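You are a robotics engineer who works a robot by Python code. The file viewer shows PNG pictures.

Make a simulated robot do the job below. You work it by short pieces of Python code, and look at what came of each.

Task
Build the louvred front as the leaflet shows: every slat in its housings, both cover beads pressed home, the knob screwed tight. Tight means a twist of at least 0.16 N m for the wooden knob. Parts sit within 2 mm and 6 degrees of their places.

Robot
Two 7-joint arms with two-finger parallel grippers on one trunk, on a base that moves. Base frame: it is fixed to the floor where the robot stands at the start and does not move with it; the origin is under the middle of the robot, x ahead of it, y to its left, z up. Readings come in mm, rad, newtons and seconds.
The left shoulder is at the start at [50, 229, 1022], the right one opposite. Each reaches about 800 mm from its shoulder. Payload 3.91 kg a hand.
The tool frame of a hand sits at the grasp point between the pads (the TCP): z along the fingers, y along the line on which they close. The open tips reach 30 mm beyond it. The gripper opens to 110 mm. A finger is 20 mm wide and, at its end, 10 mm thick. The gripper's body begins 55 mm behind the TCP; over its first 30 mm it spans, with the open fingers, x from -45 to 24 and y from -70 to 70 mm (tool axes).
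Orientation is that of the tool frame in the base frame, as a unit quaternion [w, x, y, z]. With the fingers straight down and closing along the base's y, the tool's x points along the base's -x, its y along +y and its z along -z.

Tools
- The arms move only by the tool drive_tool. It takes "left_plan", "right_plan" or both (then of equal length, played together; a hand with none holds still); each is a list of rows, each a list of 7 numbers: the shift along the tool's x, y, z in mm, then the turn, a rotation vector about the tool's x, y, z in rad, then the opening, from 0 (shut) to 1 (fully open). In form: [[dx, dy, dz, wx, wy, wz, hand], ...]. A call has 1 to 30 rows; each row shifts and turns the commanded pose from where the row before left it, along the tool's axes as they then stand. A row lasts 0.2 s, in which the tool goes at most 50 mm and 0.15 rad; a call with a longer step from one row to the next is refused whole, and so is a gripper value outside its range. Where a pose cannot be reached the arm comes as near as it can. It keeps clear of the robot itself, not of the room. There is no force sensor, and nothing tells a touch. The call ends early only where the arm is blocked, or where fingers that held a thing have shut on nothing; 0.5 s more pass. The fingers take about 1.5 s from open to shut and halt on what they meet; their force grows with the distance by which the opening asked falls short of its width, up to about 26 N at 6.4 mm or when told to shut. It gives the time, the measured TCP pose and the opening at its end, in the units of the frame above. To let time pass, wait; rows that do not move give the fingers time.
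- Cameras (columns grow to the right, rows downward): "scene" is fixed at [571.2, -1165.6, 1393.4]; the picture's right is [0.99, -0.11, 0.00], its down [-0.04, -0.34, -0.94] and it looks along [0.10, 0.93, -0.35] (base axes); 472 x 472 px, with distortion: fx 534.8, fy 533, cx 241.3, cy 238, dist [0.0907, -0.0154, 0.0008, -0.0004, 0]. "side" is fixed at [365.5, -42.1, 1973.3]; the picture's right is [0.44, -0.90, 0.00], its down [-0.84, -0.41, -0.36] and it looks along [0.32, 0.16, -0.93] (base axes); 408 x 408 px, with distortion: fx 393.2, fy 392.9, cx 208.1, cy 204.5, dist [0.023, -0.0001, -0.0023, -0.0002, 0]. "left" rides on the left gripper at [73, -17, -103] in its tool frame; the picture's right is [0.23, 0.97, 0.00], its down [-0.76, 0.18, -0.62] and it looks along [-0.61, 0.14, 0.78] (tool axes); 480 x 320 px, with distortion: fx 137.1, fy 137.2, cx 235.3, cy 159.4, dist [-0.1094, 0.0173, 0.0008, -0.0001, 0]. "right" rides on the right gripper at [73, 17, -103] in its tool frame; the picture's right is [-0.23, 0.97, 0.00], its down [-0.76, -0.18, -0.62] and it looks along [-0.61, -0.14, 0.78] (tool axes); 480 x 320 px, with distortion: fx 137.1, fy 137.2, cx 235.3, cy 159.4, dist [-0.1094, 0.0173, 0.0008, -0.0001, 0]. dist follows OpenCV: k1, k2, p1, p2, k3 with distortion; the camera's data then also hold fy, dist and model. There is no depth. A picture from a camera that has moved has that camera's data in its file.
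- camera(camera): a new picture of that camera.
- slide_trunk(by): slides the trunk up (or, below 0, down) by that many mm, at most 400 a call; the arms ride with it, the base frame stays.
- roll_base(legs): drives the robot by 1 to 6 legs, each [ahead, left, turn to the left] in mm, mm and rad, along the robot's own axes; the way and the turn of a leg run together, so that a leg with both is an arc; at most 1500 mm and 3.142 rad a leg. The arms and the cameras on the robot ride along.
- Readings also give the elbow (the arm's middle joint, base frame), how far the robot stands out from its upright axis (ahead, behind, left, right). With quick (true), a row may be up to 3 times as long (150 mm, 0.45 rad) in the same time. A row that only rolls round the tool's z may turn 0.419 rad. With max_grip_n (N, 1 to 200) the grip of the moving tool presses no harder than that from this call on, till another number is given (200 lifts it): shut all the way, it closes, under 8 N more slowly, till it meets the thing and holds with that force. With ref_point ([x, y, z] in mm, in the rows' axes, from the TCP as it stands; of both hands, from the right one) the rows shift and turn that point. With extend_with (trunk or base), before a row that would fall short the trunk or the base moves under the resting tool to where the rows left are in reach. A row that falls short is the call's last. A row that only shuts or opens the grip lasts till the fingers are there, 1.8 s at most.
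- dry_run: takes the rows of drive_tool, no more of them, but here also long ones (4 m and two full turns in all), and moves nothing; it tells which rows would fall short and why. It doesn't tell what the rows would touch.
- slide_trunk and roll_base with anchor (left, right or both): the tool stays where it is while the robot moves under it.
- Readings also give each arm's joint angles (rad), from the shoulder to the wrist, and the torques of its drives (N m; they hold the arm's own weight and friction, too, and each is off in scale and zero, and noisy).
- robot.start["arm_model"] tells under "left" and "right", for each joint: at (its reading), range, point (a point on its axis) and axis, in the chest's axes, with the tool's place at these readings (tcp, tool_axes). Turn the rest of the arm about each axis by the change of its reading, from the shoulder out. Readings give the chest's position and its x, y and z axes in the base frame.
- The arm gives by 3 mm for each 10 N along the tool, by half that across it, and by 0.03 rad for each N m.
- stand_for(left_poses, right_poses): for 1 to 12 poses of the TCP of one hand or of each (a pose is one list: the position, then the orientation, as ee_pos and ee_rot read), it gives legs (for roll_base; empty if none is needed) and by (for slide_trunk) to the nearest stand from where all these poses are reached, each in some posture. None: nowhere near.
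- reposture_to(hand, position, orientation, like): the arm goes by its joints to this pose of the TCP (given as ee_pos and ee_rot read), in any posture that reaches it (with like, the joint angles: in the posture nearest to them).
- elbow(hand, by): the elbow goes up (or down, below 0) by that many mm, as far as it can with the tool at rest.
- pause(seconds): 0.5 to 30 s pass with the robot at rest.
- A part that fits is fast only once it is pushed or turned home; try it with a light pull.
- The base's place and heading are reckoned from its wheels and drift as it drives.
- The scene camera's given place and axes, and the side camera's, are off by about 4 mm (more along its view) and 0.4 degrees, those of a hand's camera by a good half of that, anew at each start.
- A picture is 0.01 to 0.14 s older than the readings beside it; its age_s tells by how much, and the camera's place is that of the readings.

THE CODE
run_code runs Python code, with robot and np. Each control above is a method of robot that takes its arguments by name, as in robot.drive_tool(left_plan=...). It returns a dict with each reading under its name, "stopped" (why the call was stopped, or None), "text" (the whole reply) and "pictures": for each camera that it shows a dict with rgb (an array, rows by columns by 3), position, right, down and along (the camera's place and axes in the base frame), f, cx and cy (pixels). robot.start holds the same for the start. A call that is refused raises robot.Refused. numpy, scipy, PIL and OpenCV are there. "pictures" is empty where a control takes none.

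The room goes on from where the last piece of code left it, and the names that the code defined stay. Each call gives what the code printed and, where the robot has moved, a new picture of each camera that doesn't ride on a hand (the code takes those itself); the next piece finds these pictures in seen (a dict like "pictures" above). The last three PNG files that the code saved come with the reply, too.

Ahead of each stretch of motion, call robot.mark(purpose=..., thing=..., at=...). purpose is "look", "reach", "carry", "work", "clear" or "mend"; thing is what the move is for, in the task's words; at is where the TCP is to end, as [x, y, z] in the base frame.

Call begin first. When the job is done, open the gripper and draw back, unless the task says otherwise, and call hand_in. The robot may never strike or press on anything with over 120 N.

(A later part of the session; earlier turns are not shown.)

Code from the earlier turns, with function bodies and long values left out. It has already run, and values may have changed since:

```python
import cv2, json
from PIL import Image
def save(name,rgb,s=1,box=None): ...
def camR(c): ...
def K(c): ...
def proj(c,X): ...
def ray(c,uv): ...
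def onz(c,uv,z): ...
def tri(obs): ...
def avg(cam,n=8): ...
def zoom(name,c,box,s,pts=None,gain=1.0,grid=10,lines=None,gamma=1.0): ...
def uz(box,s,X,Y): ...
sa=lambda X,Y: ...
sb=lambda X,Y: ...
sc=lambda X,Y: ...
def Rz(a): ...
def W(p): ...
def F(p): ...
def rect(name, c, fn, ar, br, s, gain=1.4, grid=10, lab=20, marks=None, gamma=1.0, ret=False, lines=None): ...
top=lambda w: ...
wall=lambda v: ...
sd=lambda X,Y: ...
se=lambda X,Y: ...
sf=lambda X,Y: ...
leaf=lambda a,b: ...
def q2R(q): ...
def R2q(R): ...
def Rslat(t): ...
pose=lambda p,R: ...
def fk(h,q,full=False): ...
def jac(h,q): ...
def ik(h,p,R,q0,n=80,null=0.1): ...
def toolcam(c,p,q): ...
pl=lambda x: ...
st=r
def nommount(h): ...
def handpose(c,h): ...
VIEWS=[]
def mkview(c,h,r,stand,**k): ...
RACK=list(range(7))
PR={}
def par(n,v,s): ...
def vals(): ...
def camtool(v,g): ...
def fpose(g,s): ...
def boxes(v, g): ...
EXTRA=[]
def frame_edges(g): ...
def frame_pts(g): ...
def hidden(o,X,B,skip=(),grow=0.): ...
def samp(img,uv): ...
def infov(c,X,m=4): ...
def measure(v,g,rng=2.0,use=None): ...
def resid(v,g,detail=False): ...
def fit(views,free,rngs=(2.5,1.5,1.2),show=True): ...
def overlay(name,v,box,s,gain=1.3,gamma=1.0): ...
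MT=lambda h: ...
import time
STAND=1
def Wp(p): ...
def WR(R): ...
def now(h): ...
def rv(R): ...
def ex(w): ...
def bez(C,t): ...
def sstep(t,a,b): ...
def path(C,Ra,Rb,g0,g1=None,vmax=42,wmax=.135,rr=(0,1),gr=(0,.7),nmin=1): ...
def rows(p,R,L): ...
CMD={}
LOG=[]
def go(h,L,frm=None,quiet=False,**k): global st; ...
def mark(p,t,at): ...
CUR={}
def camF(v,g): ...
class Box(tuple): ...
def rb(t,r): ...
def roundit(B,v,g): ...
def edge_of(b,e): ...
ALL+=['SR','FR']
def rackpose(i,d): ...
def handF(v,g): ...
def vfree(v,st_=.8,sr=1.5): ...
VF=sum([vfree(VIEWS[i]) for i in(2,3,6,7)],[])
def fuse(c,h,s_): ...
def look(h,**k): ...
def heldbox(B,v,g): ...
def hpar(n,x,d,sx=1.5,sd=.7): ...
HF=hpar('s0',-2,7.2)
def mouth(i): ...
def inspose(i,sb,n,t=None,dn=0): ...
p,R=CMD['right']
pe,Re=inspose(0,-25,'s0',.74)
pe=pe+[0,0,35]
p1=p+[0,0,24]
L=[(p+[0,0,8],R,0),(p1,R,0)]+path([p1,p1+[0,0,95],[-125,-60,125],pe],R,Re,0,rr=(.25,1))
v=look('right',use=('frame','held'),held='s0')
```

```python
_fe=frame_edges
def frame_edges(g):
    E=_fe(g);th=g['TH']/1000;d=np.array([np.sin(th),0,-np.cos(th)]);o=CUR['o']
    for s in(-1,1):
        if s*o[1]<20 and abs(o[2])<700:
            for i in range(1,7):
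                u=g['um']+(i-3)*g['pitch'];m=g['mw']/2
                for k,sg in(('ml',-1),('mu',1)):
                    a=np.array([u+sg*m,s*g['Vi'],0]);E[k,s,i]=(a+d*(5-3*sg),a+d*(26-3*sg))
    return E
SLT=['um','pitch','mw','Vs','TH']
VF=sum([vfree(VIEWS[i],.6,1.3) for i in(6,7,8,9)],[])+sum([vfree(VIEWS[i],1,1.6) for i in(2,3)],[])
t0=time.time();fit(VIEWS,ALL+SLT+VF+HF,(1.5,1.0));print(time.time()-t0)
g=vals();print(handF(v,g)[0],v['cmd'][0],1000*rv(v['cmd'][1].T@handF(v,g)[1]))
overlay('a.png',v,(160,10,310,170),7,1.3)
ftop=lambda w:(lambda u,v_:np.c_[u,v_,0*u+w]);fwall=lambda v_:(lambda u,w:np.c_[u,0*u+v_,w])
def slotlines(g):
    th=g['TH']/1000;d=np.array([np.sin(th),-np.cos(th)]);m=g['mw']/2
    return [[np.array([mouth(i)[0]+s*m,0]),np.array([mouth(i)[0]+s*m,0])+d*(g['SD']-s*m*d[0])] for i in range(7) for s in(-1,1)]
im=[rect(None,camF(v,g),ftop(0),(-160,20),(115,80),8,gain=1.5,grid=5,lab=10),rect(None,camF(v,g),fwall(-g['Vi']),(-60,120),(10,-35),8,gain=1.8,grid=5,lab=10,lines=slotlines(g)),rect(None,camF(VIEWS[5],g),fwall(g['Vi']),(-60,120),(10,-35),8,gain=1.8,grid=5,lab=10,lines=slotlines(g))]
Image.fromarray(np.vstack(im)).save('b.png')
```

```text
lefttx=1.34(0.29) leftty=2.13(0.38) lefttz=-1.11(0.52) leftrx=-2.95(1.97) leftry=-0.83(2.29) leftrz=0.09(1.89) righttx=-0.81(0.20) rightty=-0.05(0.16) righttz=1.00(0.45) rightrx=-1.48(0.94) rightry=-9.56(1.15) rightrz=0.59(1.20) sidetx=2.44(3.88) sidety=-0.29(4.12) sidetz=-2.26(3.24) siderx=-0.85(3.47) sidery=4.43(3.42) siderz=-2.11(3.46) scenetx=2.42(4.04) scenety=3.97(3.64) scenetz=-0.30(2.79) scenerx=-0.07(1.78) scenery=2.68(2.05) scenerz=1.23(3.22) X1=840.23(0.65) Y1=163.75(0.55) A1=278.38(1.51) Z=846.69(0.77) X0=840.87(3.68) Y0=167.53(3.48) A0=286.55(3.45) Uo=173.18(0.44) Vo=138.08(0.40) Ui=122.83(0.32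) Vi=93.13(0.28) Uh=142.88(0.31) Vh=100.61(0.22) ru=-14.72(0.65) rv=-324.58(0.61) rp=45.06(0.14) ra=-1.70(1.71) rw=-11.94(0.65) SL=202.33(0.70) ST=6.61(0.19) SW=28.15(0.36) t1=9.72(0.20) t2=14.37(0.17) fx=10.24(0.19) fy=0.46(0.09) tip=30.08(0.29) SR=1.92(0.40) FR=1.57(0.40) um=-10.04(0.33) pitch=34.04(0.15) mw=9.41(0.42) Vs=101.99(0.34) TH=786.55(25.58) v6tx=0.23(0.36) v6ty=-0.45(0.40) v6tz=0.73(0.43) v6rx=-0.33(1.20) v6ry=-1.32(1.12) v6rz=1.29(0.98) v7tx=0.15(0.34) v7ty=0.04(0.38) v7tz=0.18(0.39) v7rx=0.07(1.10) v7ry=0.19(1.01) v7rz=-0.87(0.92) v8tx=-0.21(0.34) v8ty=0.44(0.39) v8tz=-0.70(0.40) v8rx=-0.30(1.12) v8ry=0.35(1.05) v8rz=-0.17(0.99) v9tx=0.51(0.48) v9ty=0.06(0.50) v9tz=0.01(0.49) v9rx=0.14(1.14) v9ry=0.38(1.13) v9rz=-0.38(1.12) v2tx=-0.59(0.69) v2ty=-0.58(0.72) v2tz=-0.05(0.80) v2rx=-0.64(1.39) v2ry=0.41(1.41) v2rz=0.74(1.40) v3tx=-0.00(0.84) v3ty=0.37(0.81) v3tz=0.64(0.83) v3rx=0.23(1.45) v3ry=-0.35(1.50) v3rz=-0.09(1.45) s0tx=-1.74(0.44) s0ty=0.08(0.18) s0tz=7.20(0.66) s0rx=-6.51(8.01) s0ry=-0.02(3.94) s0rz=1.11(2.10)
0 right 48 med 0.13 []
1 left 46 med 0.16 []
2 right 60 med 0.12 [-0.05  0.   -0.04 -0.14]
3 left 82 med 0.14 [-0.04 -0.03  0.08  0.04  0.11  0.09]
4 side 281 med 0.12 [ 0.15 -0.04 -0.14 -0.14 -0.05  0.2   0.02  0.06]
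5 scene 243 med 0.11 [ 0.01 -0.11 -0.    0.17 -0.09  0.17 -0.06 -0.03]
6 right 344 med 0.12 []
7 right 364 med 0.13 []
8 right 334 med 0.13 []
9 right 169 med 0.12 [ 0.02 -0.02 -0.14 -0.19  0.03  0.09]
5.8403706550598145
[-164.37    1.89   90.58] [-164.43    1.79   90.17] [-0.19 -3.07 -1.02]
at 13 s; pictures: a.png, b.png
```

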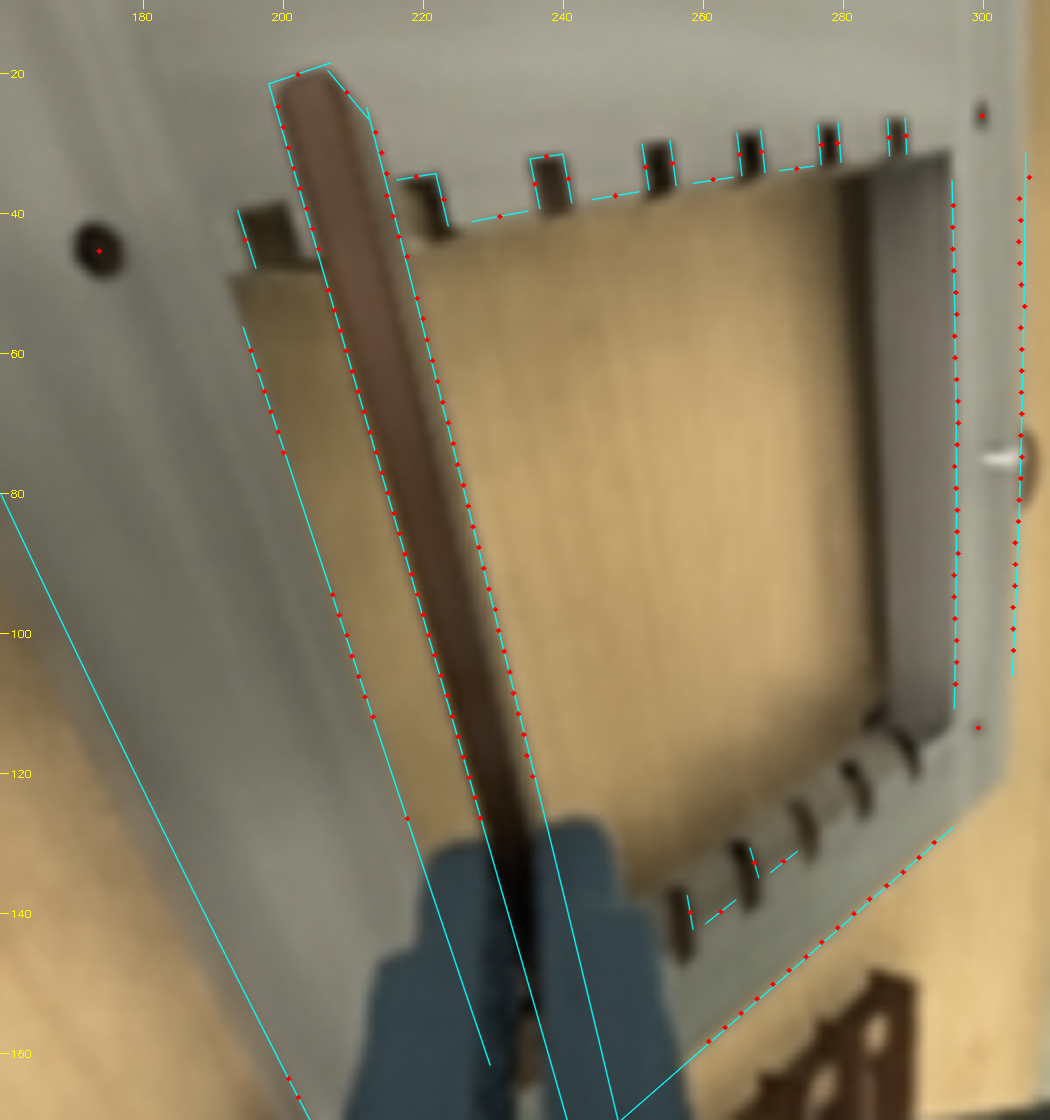

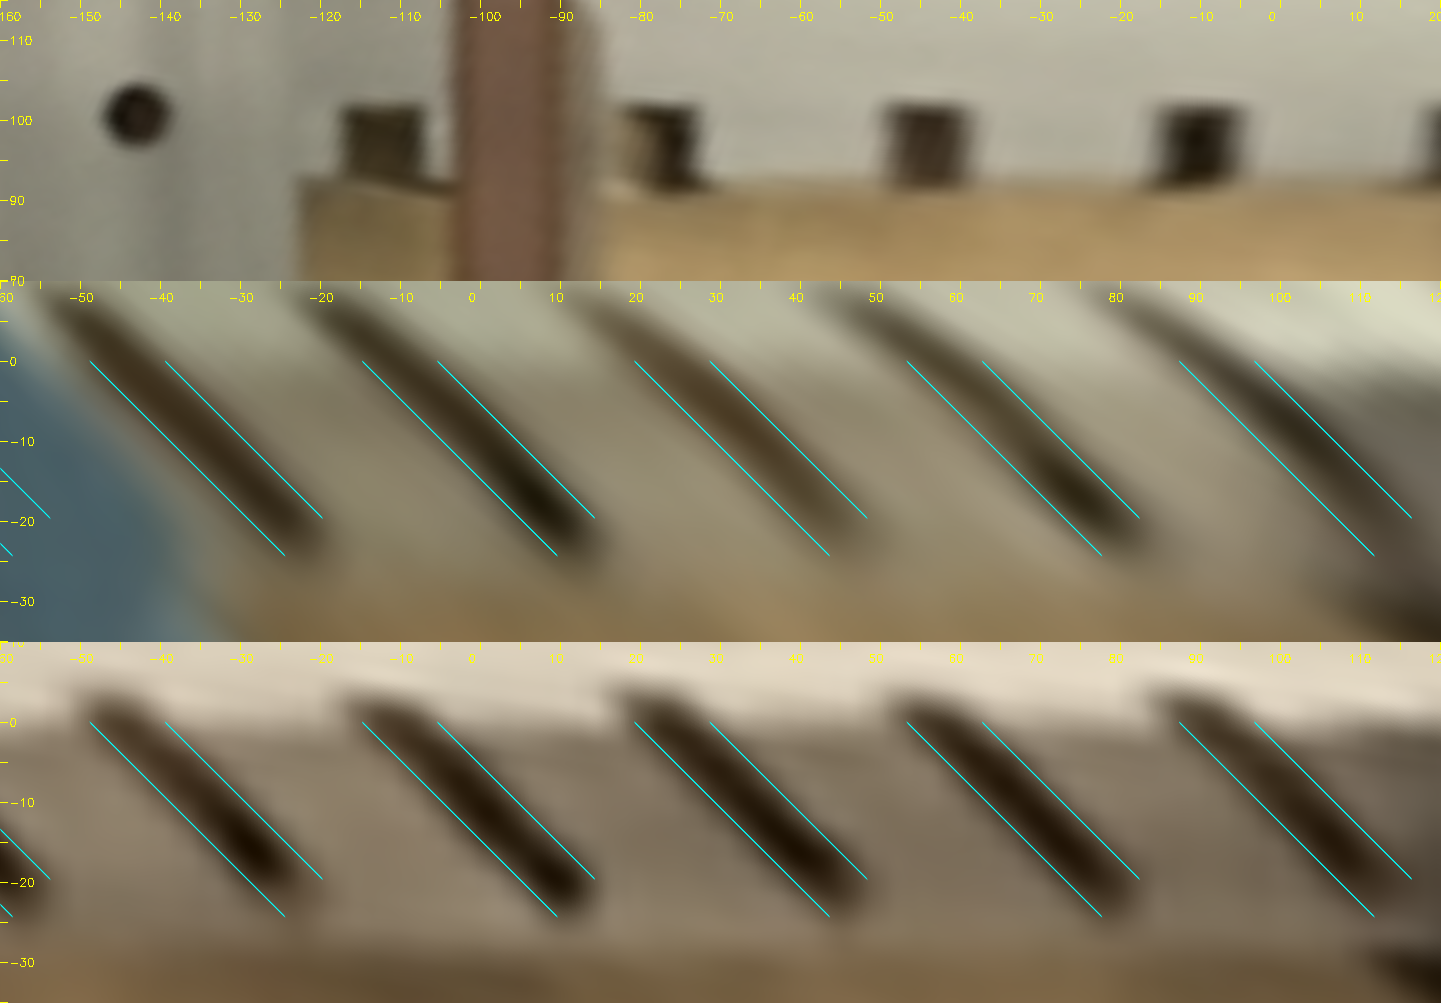

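```python
par('TH',776,10);par('mw',10.1,.3)
def slatstate(v,i):
    g=vals();b=boxes(v,g)['held'];A=Rslat(g['TH']/1000);o=[]
    for s in(1,-1): o.append((b[0]+b[1]@[s*b[2][0],0,b[2][2]]-mouth(i))@A)
    print('slat lower edge (v,n,s): left',o[0],'right',o[1],'lean',np.degrees(np.arctan2(b[1][0,2],-b[1][2,2])).round(1))
p,R=handF(v,vals());pe,Re=inspose(0,-7,'s0',.74,1.5)
go('right',path([p,pe+[-8,0,14],pe],R,Re,0,vmax=22),frm=(p,R))
v=look('right',use=('frame','held'),held='s0');VF+=vfree(v,.6,1.3)
fit([v],vfree(v,.6,1.3),(2,1.2),False)
fit(VIEWS,ALL+SLT+VF+HF,(1.2,1.0));slatstate(v,0);g=vals();print(handF(v,g)[0],v['cmd'][0],1000*rv(v['cmd'][1].T@handF(v,g)[1]))
overlay('a.png',v,(100,0,330,190),6,1.3);zoom('b.png',v['c'],(150,0,270,60),12,gain=1.4)
```

```text
t 14.3 n 4 stop None at [-151.05    4.45   43.94] err(tool) [ 2.71 -0.06 -0.67] rot mrad [-1.43 -2.76  0.11] read-cam [-0.76  2.01  1.07] w 5.9 
   q [1.606, 0.087, -2.021, 2.208, -2.414, 1.651, 0.684] tq [12.51, 0.21, 5.47, 1.2, -0.55, 0.56, 0.07] chest [359.4, 25.0, 1143.6]
lefttx=1.38(0.28) leftty=2.12(0.38) lefttz=-1.04(0.52) leftrx=-3.31(1.94) leftry=-1.29(2.26) leftrz=0.27(1.87) righttx=-0.84(0.19) rightty=-0.10(0.15) righttz=1.02(0.44) rightrx=-1.70(0.88) rightry=-9.44(1.05) rightrz=0.33(1.11) sidetx=2.12(3.87) sidety=-0.22(4.11) sidetz=-2.17(3.15) siderx=-0.67(3.42) sidery=4.10(3.40) siderz=-2.18(3.45) scenetx=2.51(4.03) scenety=3.57(3.63) scenetz=0.02(2.76) scenerx=-0.17(1.72) scenery=2.60(2.02) scenerz=1.25(3.22) X1=840.39(0.59) Y1=164.23(0.44) A1=277.75(1.37) Z=846.59(0.65) X0=841.12(3.67) Y0=167.84(3.47) A0=286.45(3.42) Uo=173.38(0.38) Vo=138.10(0.38) Ui=122.91(0.31) Vi=93.01(0.22) Uh=143.00(0.29) Vh=100.61(0.21) ru=-14.75(0.61) rv=-325.00(0.52) rp=45.07(0.13) ra=-0.95(1.56) rw=-11.81(0.60) SL=202.44(0.69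) ST=6.68(0.18) SW=28.28(0.34) t1=9.71(0.20) t2=14.36(0.17) fx=10.23(0.19) fy=0.45(0.09) tip=30.08(0.28) SR=2.06(0.39) FR=1.56(0.40) um=-9.82(0.22) pitch=34.13(0.11) mw=9.80(0.20) Vs=101.90(0.27) TH=777.02(8.96) v6tx=0.22(0.36) v6ty=-0.44(0.39) v6tz=0.76(0.43) v6rx=-0.32(1.20) v6ry=-1.30(1.12) v6rz=1.29(0.98) v7tx=0.15(0.34) v7ty=0.09(0.37) v7tz=0.20(0.38) v7rx=0.06(1.09) v7ry=0.25(1.00) v7rz=-0.95(0.92) v8tx=-0.19(0.34) v8ty=0.41(0.39) v8tz=-0.70(0.39) v8rx=-0.30(1.11) v8ry=0.36(1.05) v8rz=-0.08(0.99) v9tx=0.61(0.39) v9ty=0.48(0.40) v9tz=0.10(0.43) v9rx=0.61(1.10) v9ry=0.51(1.08) v9rz=-0.88(0.97) v2tx=-0.48(0.67) v2ty=-0.33(0.69) v2tz=-0.01(0.79) v2rx=-0.40(1.37) v2ry=0.25(1.39) v2rz=0.53(1.38) v3tx=-0.00(0.84) v3ty=0.60(0.80) v3tz=0.74(0.82) v3rx=0.47(1.44) v3ry=-0.44(1.49) v3rz=-0.27(1.44) v10tx=-0.08(0.39) v10ty=-0.61(0.39) v10tz=-0.10(0.42) v10rx=-0.59(1.02) v10ry=-0.23(1.03) v10rz=0.80(0.96) s0tx=-1.81(0.43) s0ty=0.08(0.17) s0tz=7.19(0.66) s0rx=-6.54(7.19) s0ry=-0.17(3.93) s0rz=1.27(1.95)
0 right 48 med 0.15 []
1 left 46 med 0.15 []
2 right 60 med 0.12 [-0.03 -0.02 -0.04 -0.12]
3 left 81 med 0.14 [-0.04 -0.04  0.09  0.05  0.1   0.11]
4 side 282 med 0.11 [ 0.14 -0.03 -0.14 -0.13 -0.06  0.19  0.03  0.05]
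5 scene 243 med 0.11 [-0.03 -0.12 -0.01  0.17 -0.1   0.17 -0.04 -0.03]
6 right 343 med 0.12 []
7 right 371 med 0.13 []
8 right 332 med 0.14 []
9 right 169 med 0.11 [-0.01 -0.09 -0.15 -0.22 -0.    0.13]
10 right 180 med 0.11 [ 0.02  0.05 -0.05  0.01 -0.03 -0.06]
slat lower edge (v,n,s): left [101.56   1.99  -6.87] right [-100.88    2.42   -7.27] lean 42.8
[-150.26    2.25   44.1 ] [-150.55    1.74   43.5 ] [-0.82 -1.89 -2.21]
at 14 s; pictures: scene, side, a.png, b.png
```

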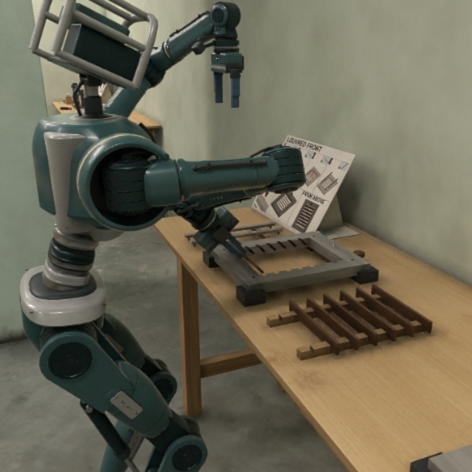

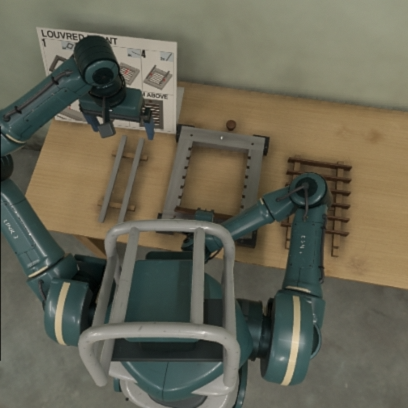

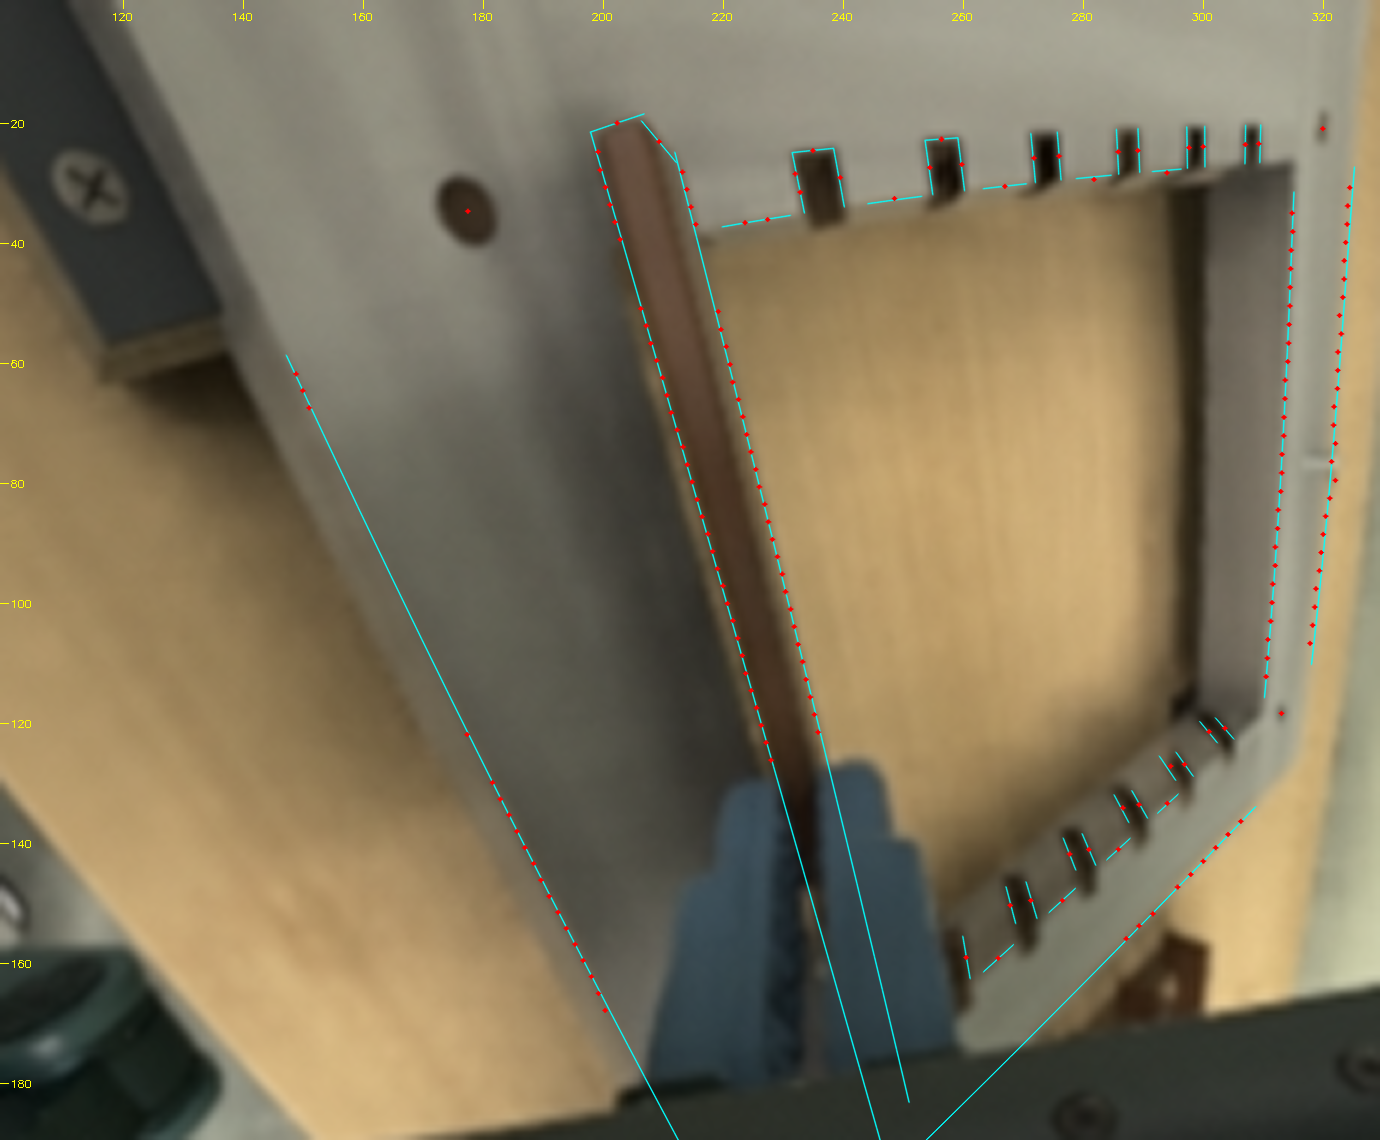

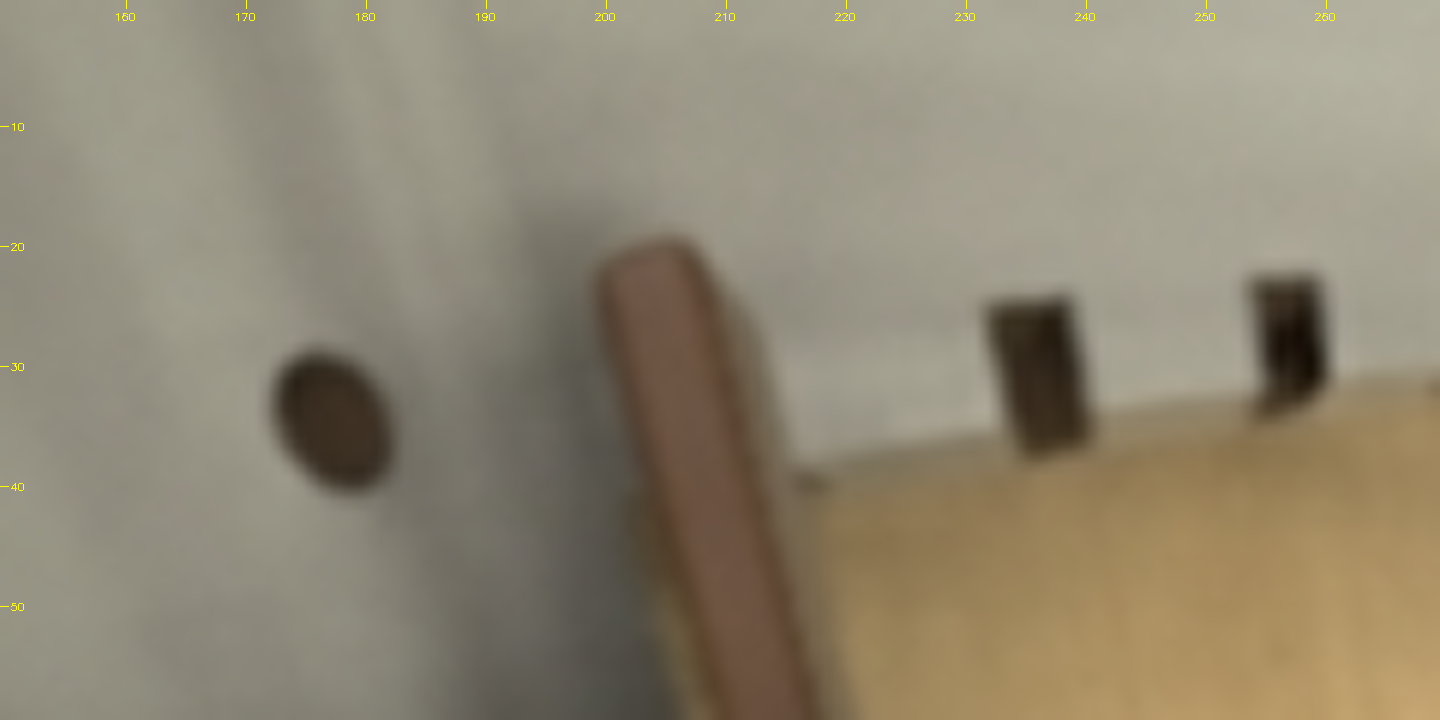

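```python
p,R=handF(v,vals())
L=[inspose(0,s,'s0',.74,n)+(0,) for s,n in((-4,1.3),(0,.3),(3,-.25),(6,-.3),(8,-.3))]
go('right',L,frm=(p,R))
def copyheld(a,b,loose=True):
    for k,s in zip(('tx','ty','tz','rx','ry','rz'),(.7,.3,1.5,40,15,4)): par(b+k,PR[a+k][0],s)
    return MT(b)
v0=v;v=look('right',use=('frame','held'),held='s0b');hf=copyheld('s0','s0b')
fit([v],vfree(v,1,2.5)+hf,(2,1.2,1));slatstate(v,0);g=vals();print(handF(v,g)[0],v['cmd'][0],1000*rv(v['cmd'][1].T@handF(v,g)[1]))
overlay('a.png',v,(100,0,330,190),5,1.3);zoom('b.png',v['c'],(150,0,270,60),12,gain=1.4);zoom('c.png',avg('scene',4),(205,225,305,295),12,gain=1.6)
```

```text
t 15.6 n 5 stop None at [-141.79    2.2    32.41] err(tool) [ 0.4   0.27 -0.79] rot mrad [1.92 5.74 1.84] read-cam [-0.88 -0.23  0.59] w 5.9 
   q [1.592, 0.101, -2.047, 2.18, -2.449, 1.611, 0.674] tq [11.97, 1.16, 4.49, 0.32, -0.21, 0.64, 0.11] chest [359.1, 25.1, 1143.7]
v11tx=-0.66(0.15) v11ty=0.08(0.12) v11tz=0.41(0.33) v11rx=-1.00(1.10) v11ry=-1.09(1.23) v11rz=1.52(0.69) s0btx=-1.86(0.37) s0bty=0.02(0.22) s0btz=7.41(1.20) s0brx=-6.88(8.69) s0bry=1.35(13.00) s0brz=1.14(2.64)
11 right 179 med 0.11 [ 0.04 -0.04 -0.04 -0.23 -0.09  0.05]
slat lower edge (v,n,s): left [101.15  -0.02   5.59] right [-101.29   -0.15    6.98] lean 42.7
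[-142.28    1.47   32.92] [-141.45    1.8    31.63] [1.13 5.36 0.53]
at 16 s; pictures: scene, side, a.png, b.png, c.png
```

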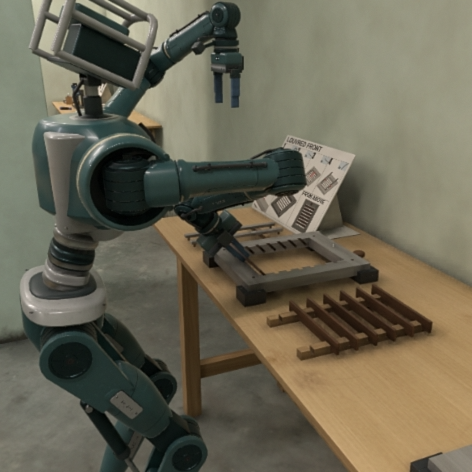

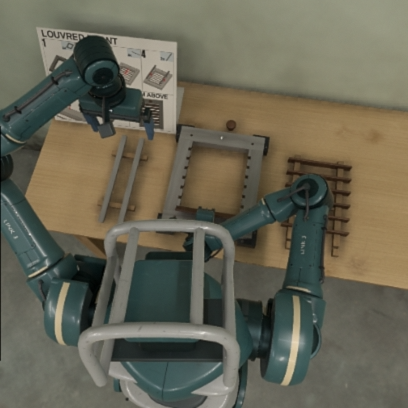

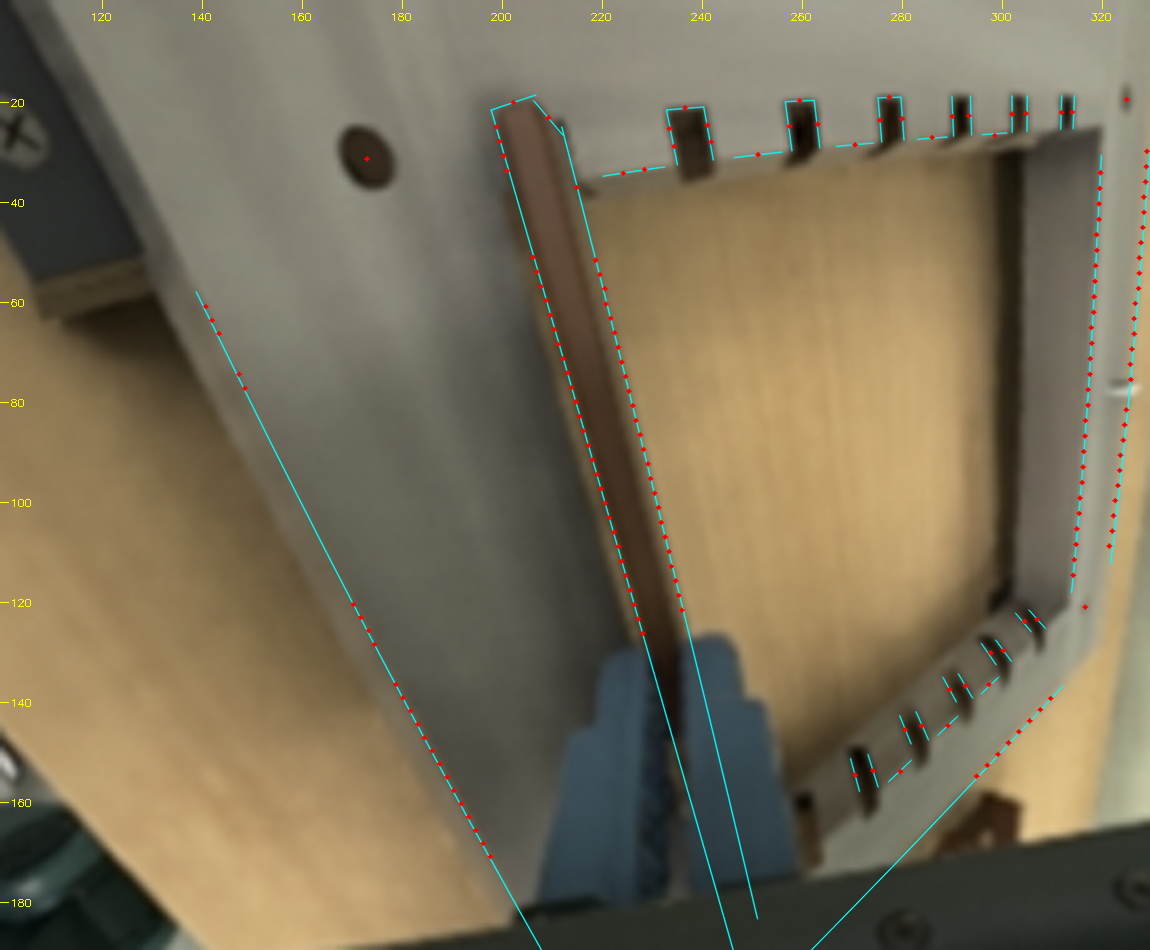

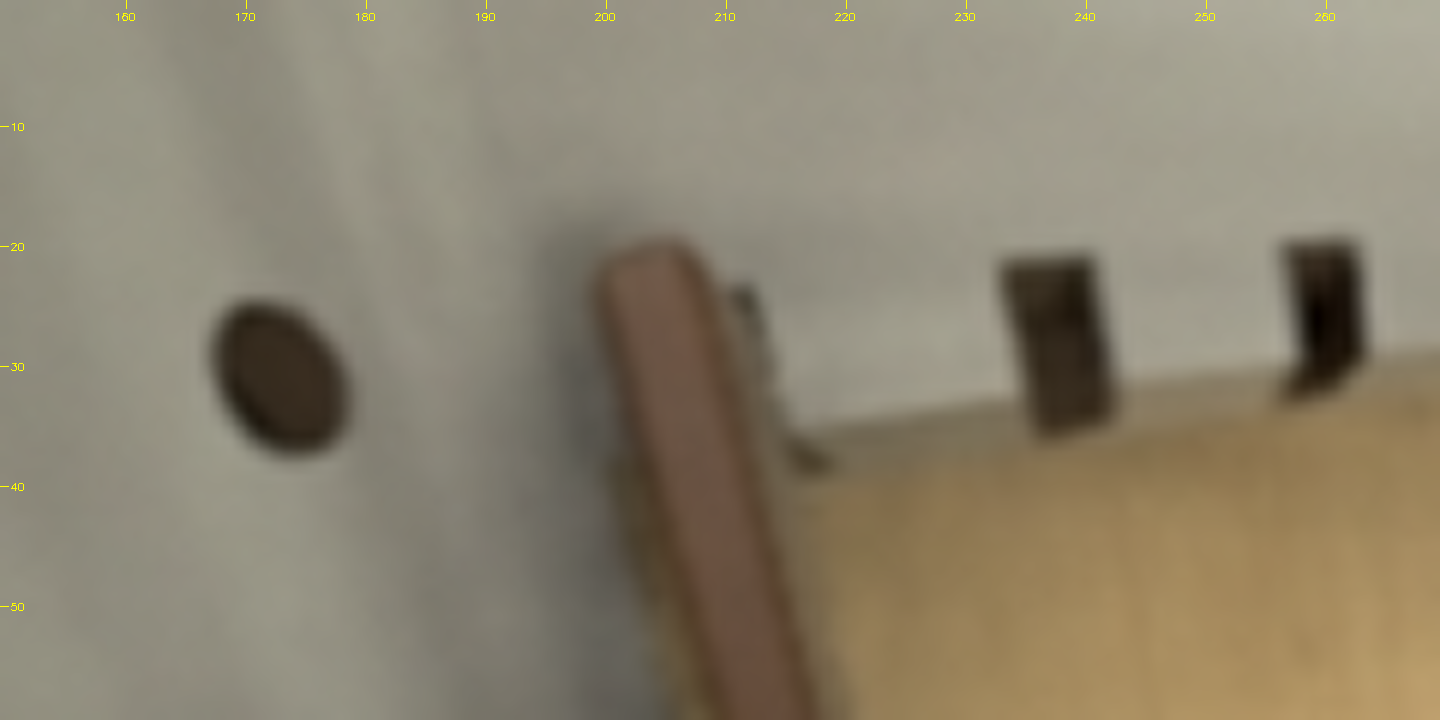

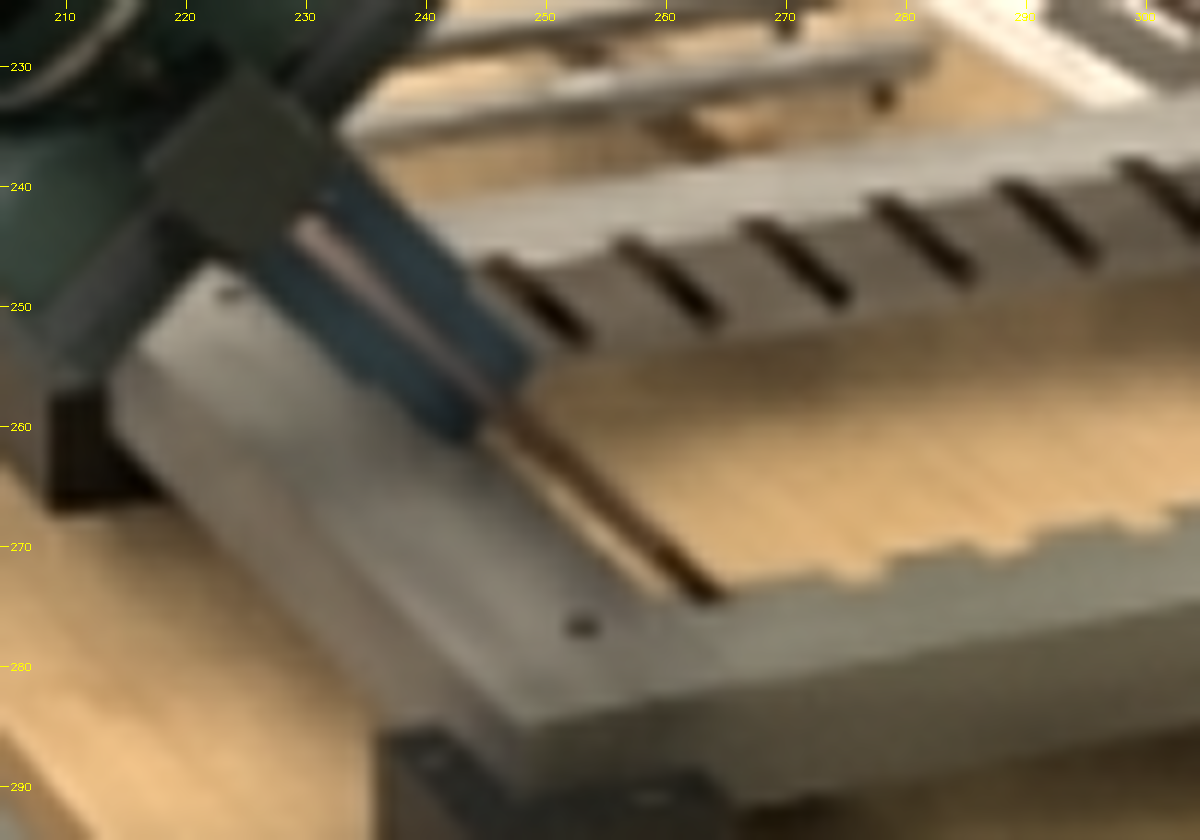

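```python
def wrench(h,q,dt):
    J,p,R=jac(h,q);J=J.copy();J[:3]/=1000
    sg=np.array([.35,.35,.25,.25,.07,.07,.05]);A=J.T@np.block([[R,0*R],[0*R,R]])/sg[:,None]
    w=np.linalg.lstsq(A,-np.array(dt)/sg,rcond=None)[0];return w,np.sqrt(np.diag(np.linalg.inv(A.T@A)))
print(wrench('right',v['q'],np.array(v['tq'])-np.array(v0['tq'])))
print(wrench('right',v['q'],np.array(v['tq'])-np.array(VIEWS[9]['tq'])))
g=vals()
a=np.asarray(v['c']['rgb'])[10:48,190:230];b=np.asarray(v0['c']['rgb'])[10:48,190:230]
im=np.hstack([b,a]);Image.fromarray(np.clip(cv2.resize(im,None,fx=18,fy=18,interpolation=cv2.INTER_LANCZOS4)*1.7,0,255).astype(np.uint8)).save('a.png')
m=mouth(0)[0];ml=lambda m:[[(m-5.05,93),(m-5.05,101.9),(m+5.05,101.9),(m+5.05,93)]]
rect('b.png',camF(v,g),ftop(0),(-130,-65),(110,85),20,gain=1.6,grid=1,lab=5,lines=ml(m)+ml(mouth(1)[0]))
zoom('c.png',avg('side',4),(160,190,255,235),14,gain=1.6)
```

```text
(array([ 0.78,  0.15, -3.87, -0.19,  0.13, -0.04]), array([1.31, 0.93, 0.86, 0.2 , 0.26, 0.05]))
(array([ 4.84, -0.23, -2.56, -0.28, -0.7 , -0.  ]), array([1.31, 0.93, 0.86, 0.2 , 0.26, 0.05]))
at 16 s; pictures: a.png, b.png, c.png
```

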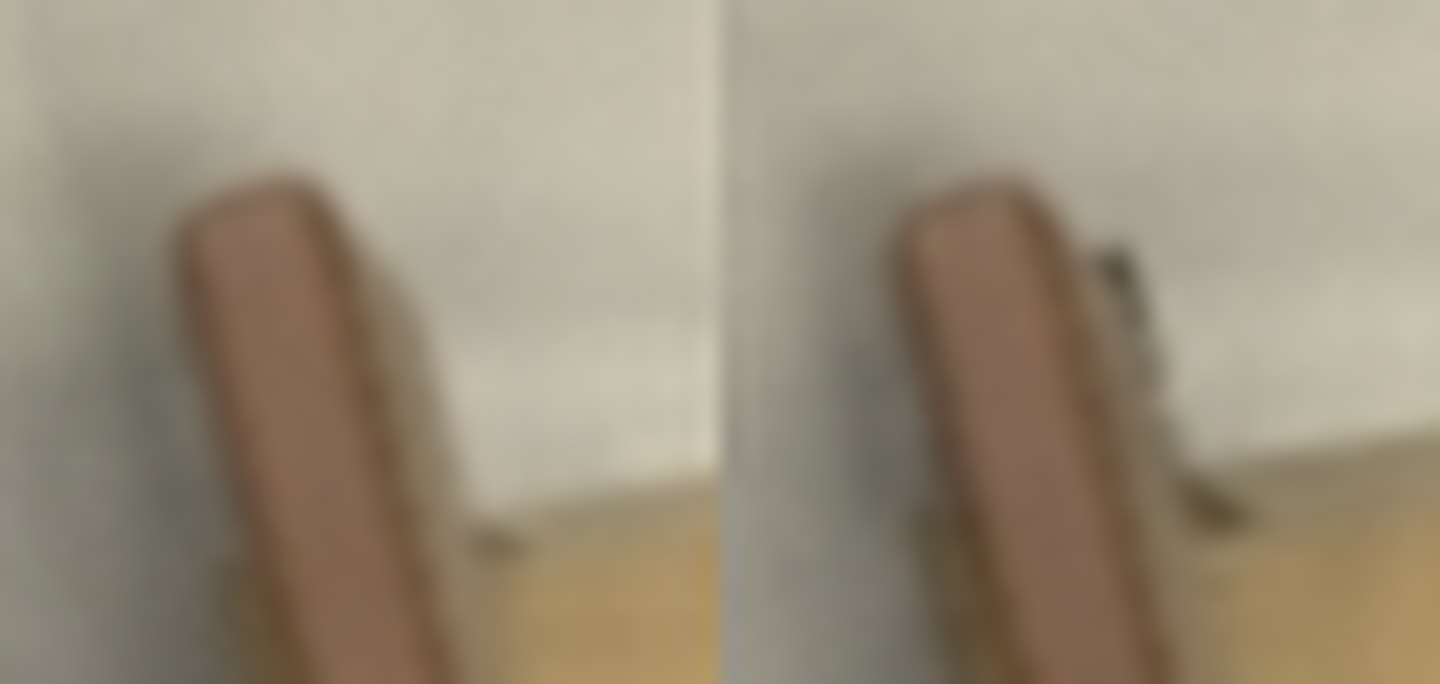

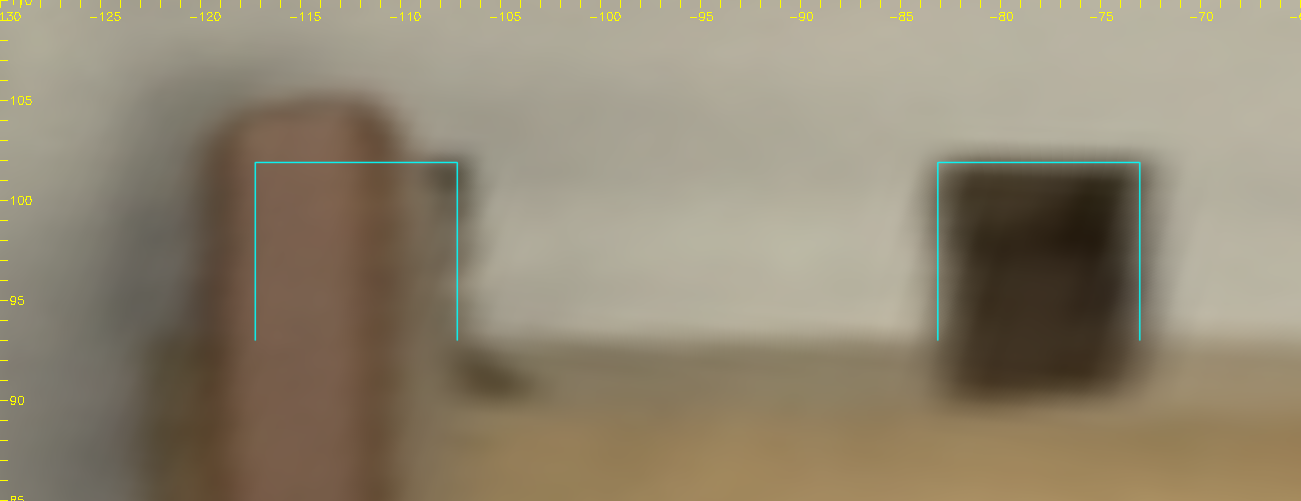

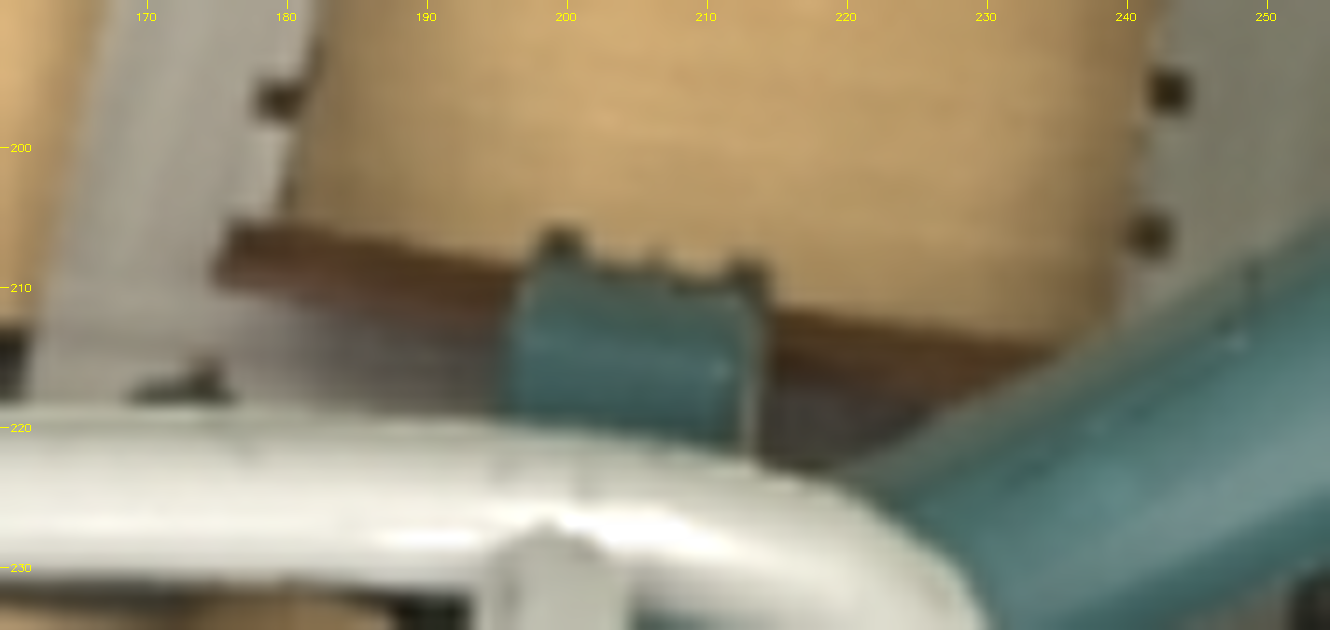

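```python
p,R=CMD['right'];A=Rslat(.777)
go('right',[(p-.7*A[:,1],R@ex([0,0,-.002]),0)])
v1=v;v=look('right',use=('frame','held'),held='s0c');hf=copyheld('s0','s0c')
fit([v],vfree(v,1,2.5)+hf,(2,1.2,1));slatstate(v,0);g=vals();print(handF(v,g)[0],v['cmd'][0],1000*rv(v['cmd'][1].T@handF(v,g)[1]))
print(wrench('right',v['q'],np.array(v['tq'])-np.array(v0['tq']))[0])
def cmpimg(name,vs,box=(190,10,230,48),s=14,gain=1.7):
    im=np.hstack([np.asarray(x['c']['rgb'])[box[1]:box[3],box[0]:box[2]] for x in vs]);Image.fromarray(np.clip(cv2.resize(im,None,fx=s,fy=s,interpolation=cv2.INTER_LANCZOS4)*gain,0,255).astype(np.uint8)).save(name)
cmpimg('a.png',[v1,v],s=18)
```

```text
t 15.9 n 1 stop None at [-141.8     2.13   32.39] err(tool) [ 0.34  0.96 -0.82] rot mrad [1.73 5.99 4.05] read-cam [-0.81 -0.21  0.59] w 5.9 
   q [1.592, 0.101, -2.047, 2.18, -2.45, 1.611, 0.674] tq [11.25, -0.49, 4.28, 0.45, -0.36, 0.47, 0.22] chest [359.2, 25.1, 1143.6]
v12tx=-0.35(0.14) v12ty=0.08(0.12) v12tz=0.03(0.32) v12rx=-1.74(1.07) v12ry=-0.39(1.22) v12rz=0.26(0.68) s0ctx=-1.85(0.37) s0cty=0.01(0.22) s0ctz=7.48(1.20) s0crx=-7.14(8.64) s0cry=1.23(12.97) s0crz=1.27(2.63)
12 right 180 med 0.10 [ 0.09 -0.02 -0.16  0.24 -0.06 -0.12]
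slat lower edge (v,n,s): left [101.14   0.02   6.13] right [-101.3    -0.29    7.36] lean 42.7
[-141.92    1.49   32.54] [-141.95    1.8    31.14] [1.88 4.77 3.26]
[-3.52  4.69 -4.57  0.69  0.72 -0.15]
at 16 s; pictures: scene, side, a.png
```

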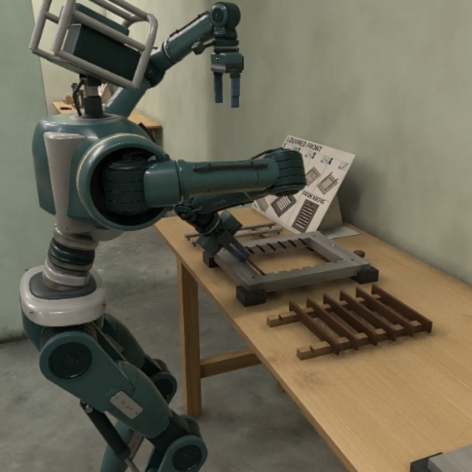

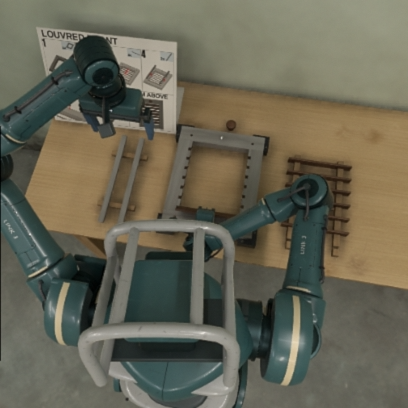

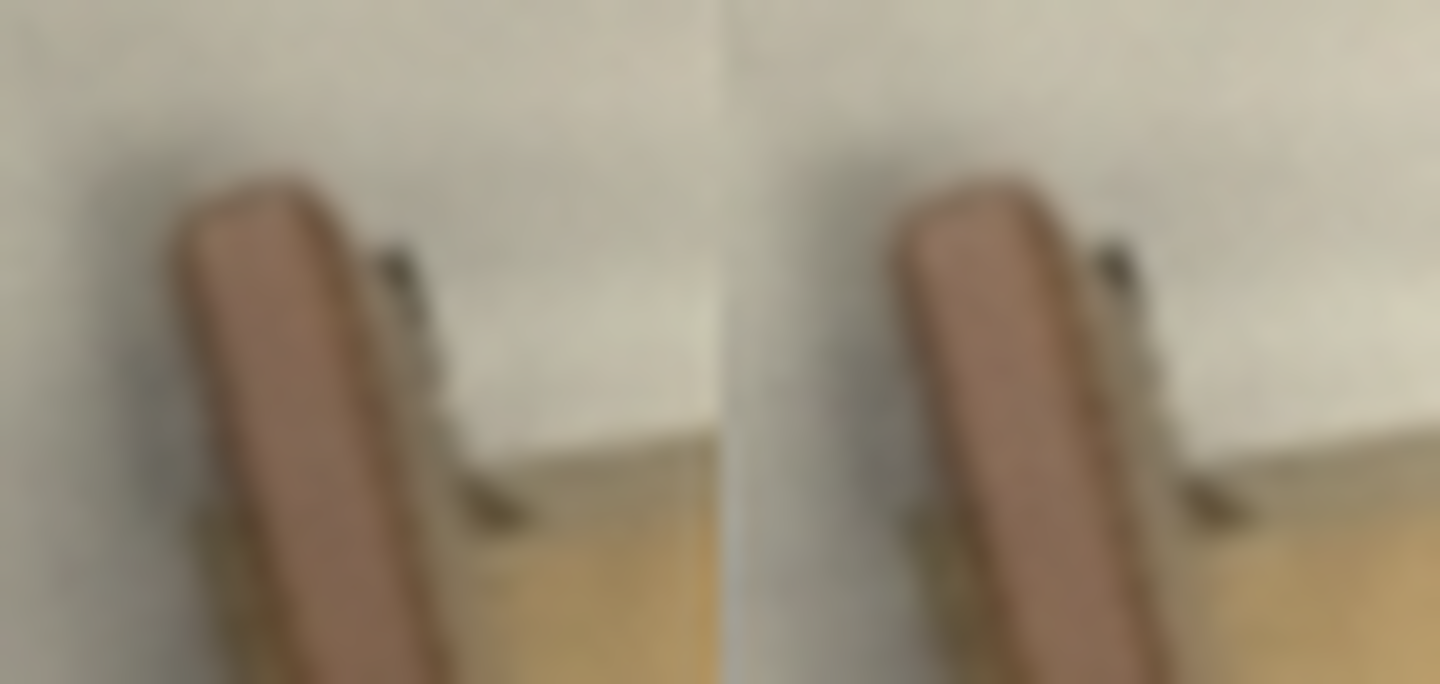

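```python
p,R=CMD['right']
go('right',[(p+1.2*A[:,1],R,10.5),(p+1.2*A[:,1],R,10.5)])
v1=v;v=look('right',use=('frame',),placed=[0])
fit([v],vfree(v,1,2.5),(2,1.2,1));g=vals();print(handF(v,g)[0],v['cmd'][0],1000*rv(v['cmd'][1].T@handF(v,g)[1]))
print(wrench('right',v['q'],np.array(v['tq'])-np.array(v0['tq']))[0])
cmpimg('a.png',[v1,v],(170,5,290,185),s=6,gain=1.4);zoom('c.png',avg('scene',4),(205,225,305,295),12,gain=1.6);zoom('b.png',avg('side',4),(160,190,255,235),14,gain=1.6)
```

```text
t 16.8 n 2 stop None at [-140.43    0.74   33.07] err(tool) [-1.06  1.23 -0.35] rot mrad [-7.97  2.45  3.28] read-cam [ 0.75  0.93 -0.28] w 10.0 
   q [1.593, 0.099, -2.047, 2.18, -2.454, 1.614, 0.674] tq [10.58, -0.96, 4.04, 1.15, 0.21, -0.19, 0.11] chest [359.2, 24.9, 1143.6]
v13tx=-0.14(0.14) v13ty=0.32(0.13) v13tz=0.04(0.32) v13rx=-1.46(1.08) v13ry=0.12(1.22) v13rz=-1.17(0.70)
13 right 116 med 0.14 [ 0.07 -0.02 -0.09 -0.08 -0.07  0.12]
[-140.57    1.48   33.79] [-141.1     1.8    31.98] [-5.74  3.37  2.7 ]
[-3.46  5.34 -4.4  -0.03  0.55 -0.03]
at 17 s; pictures: scene, side, a.png, c.png, b.png
```

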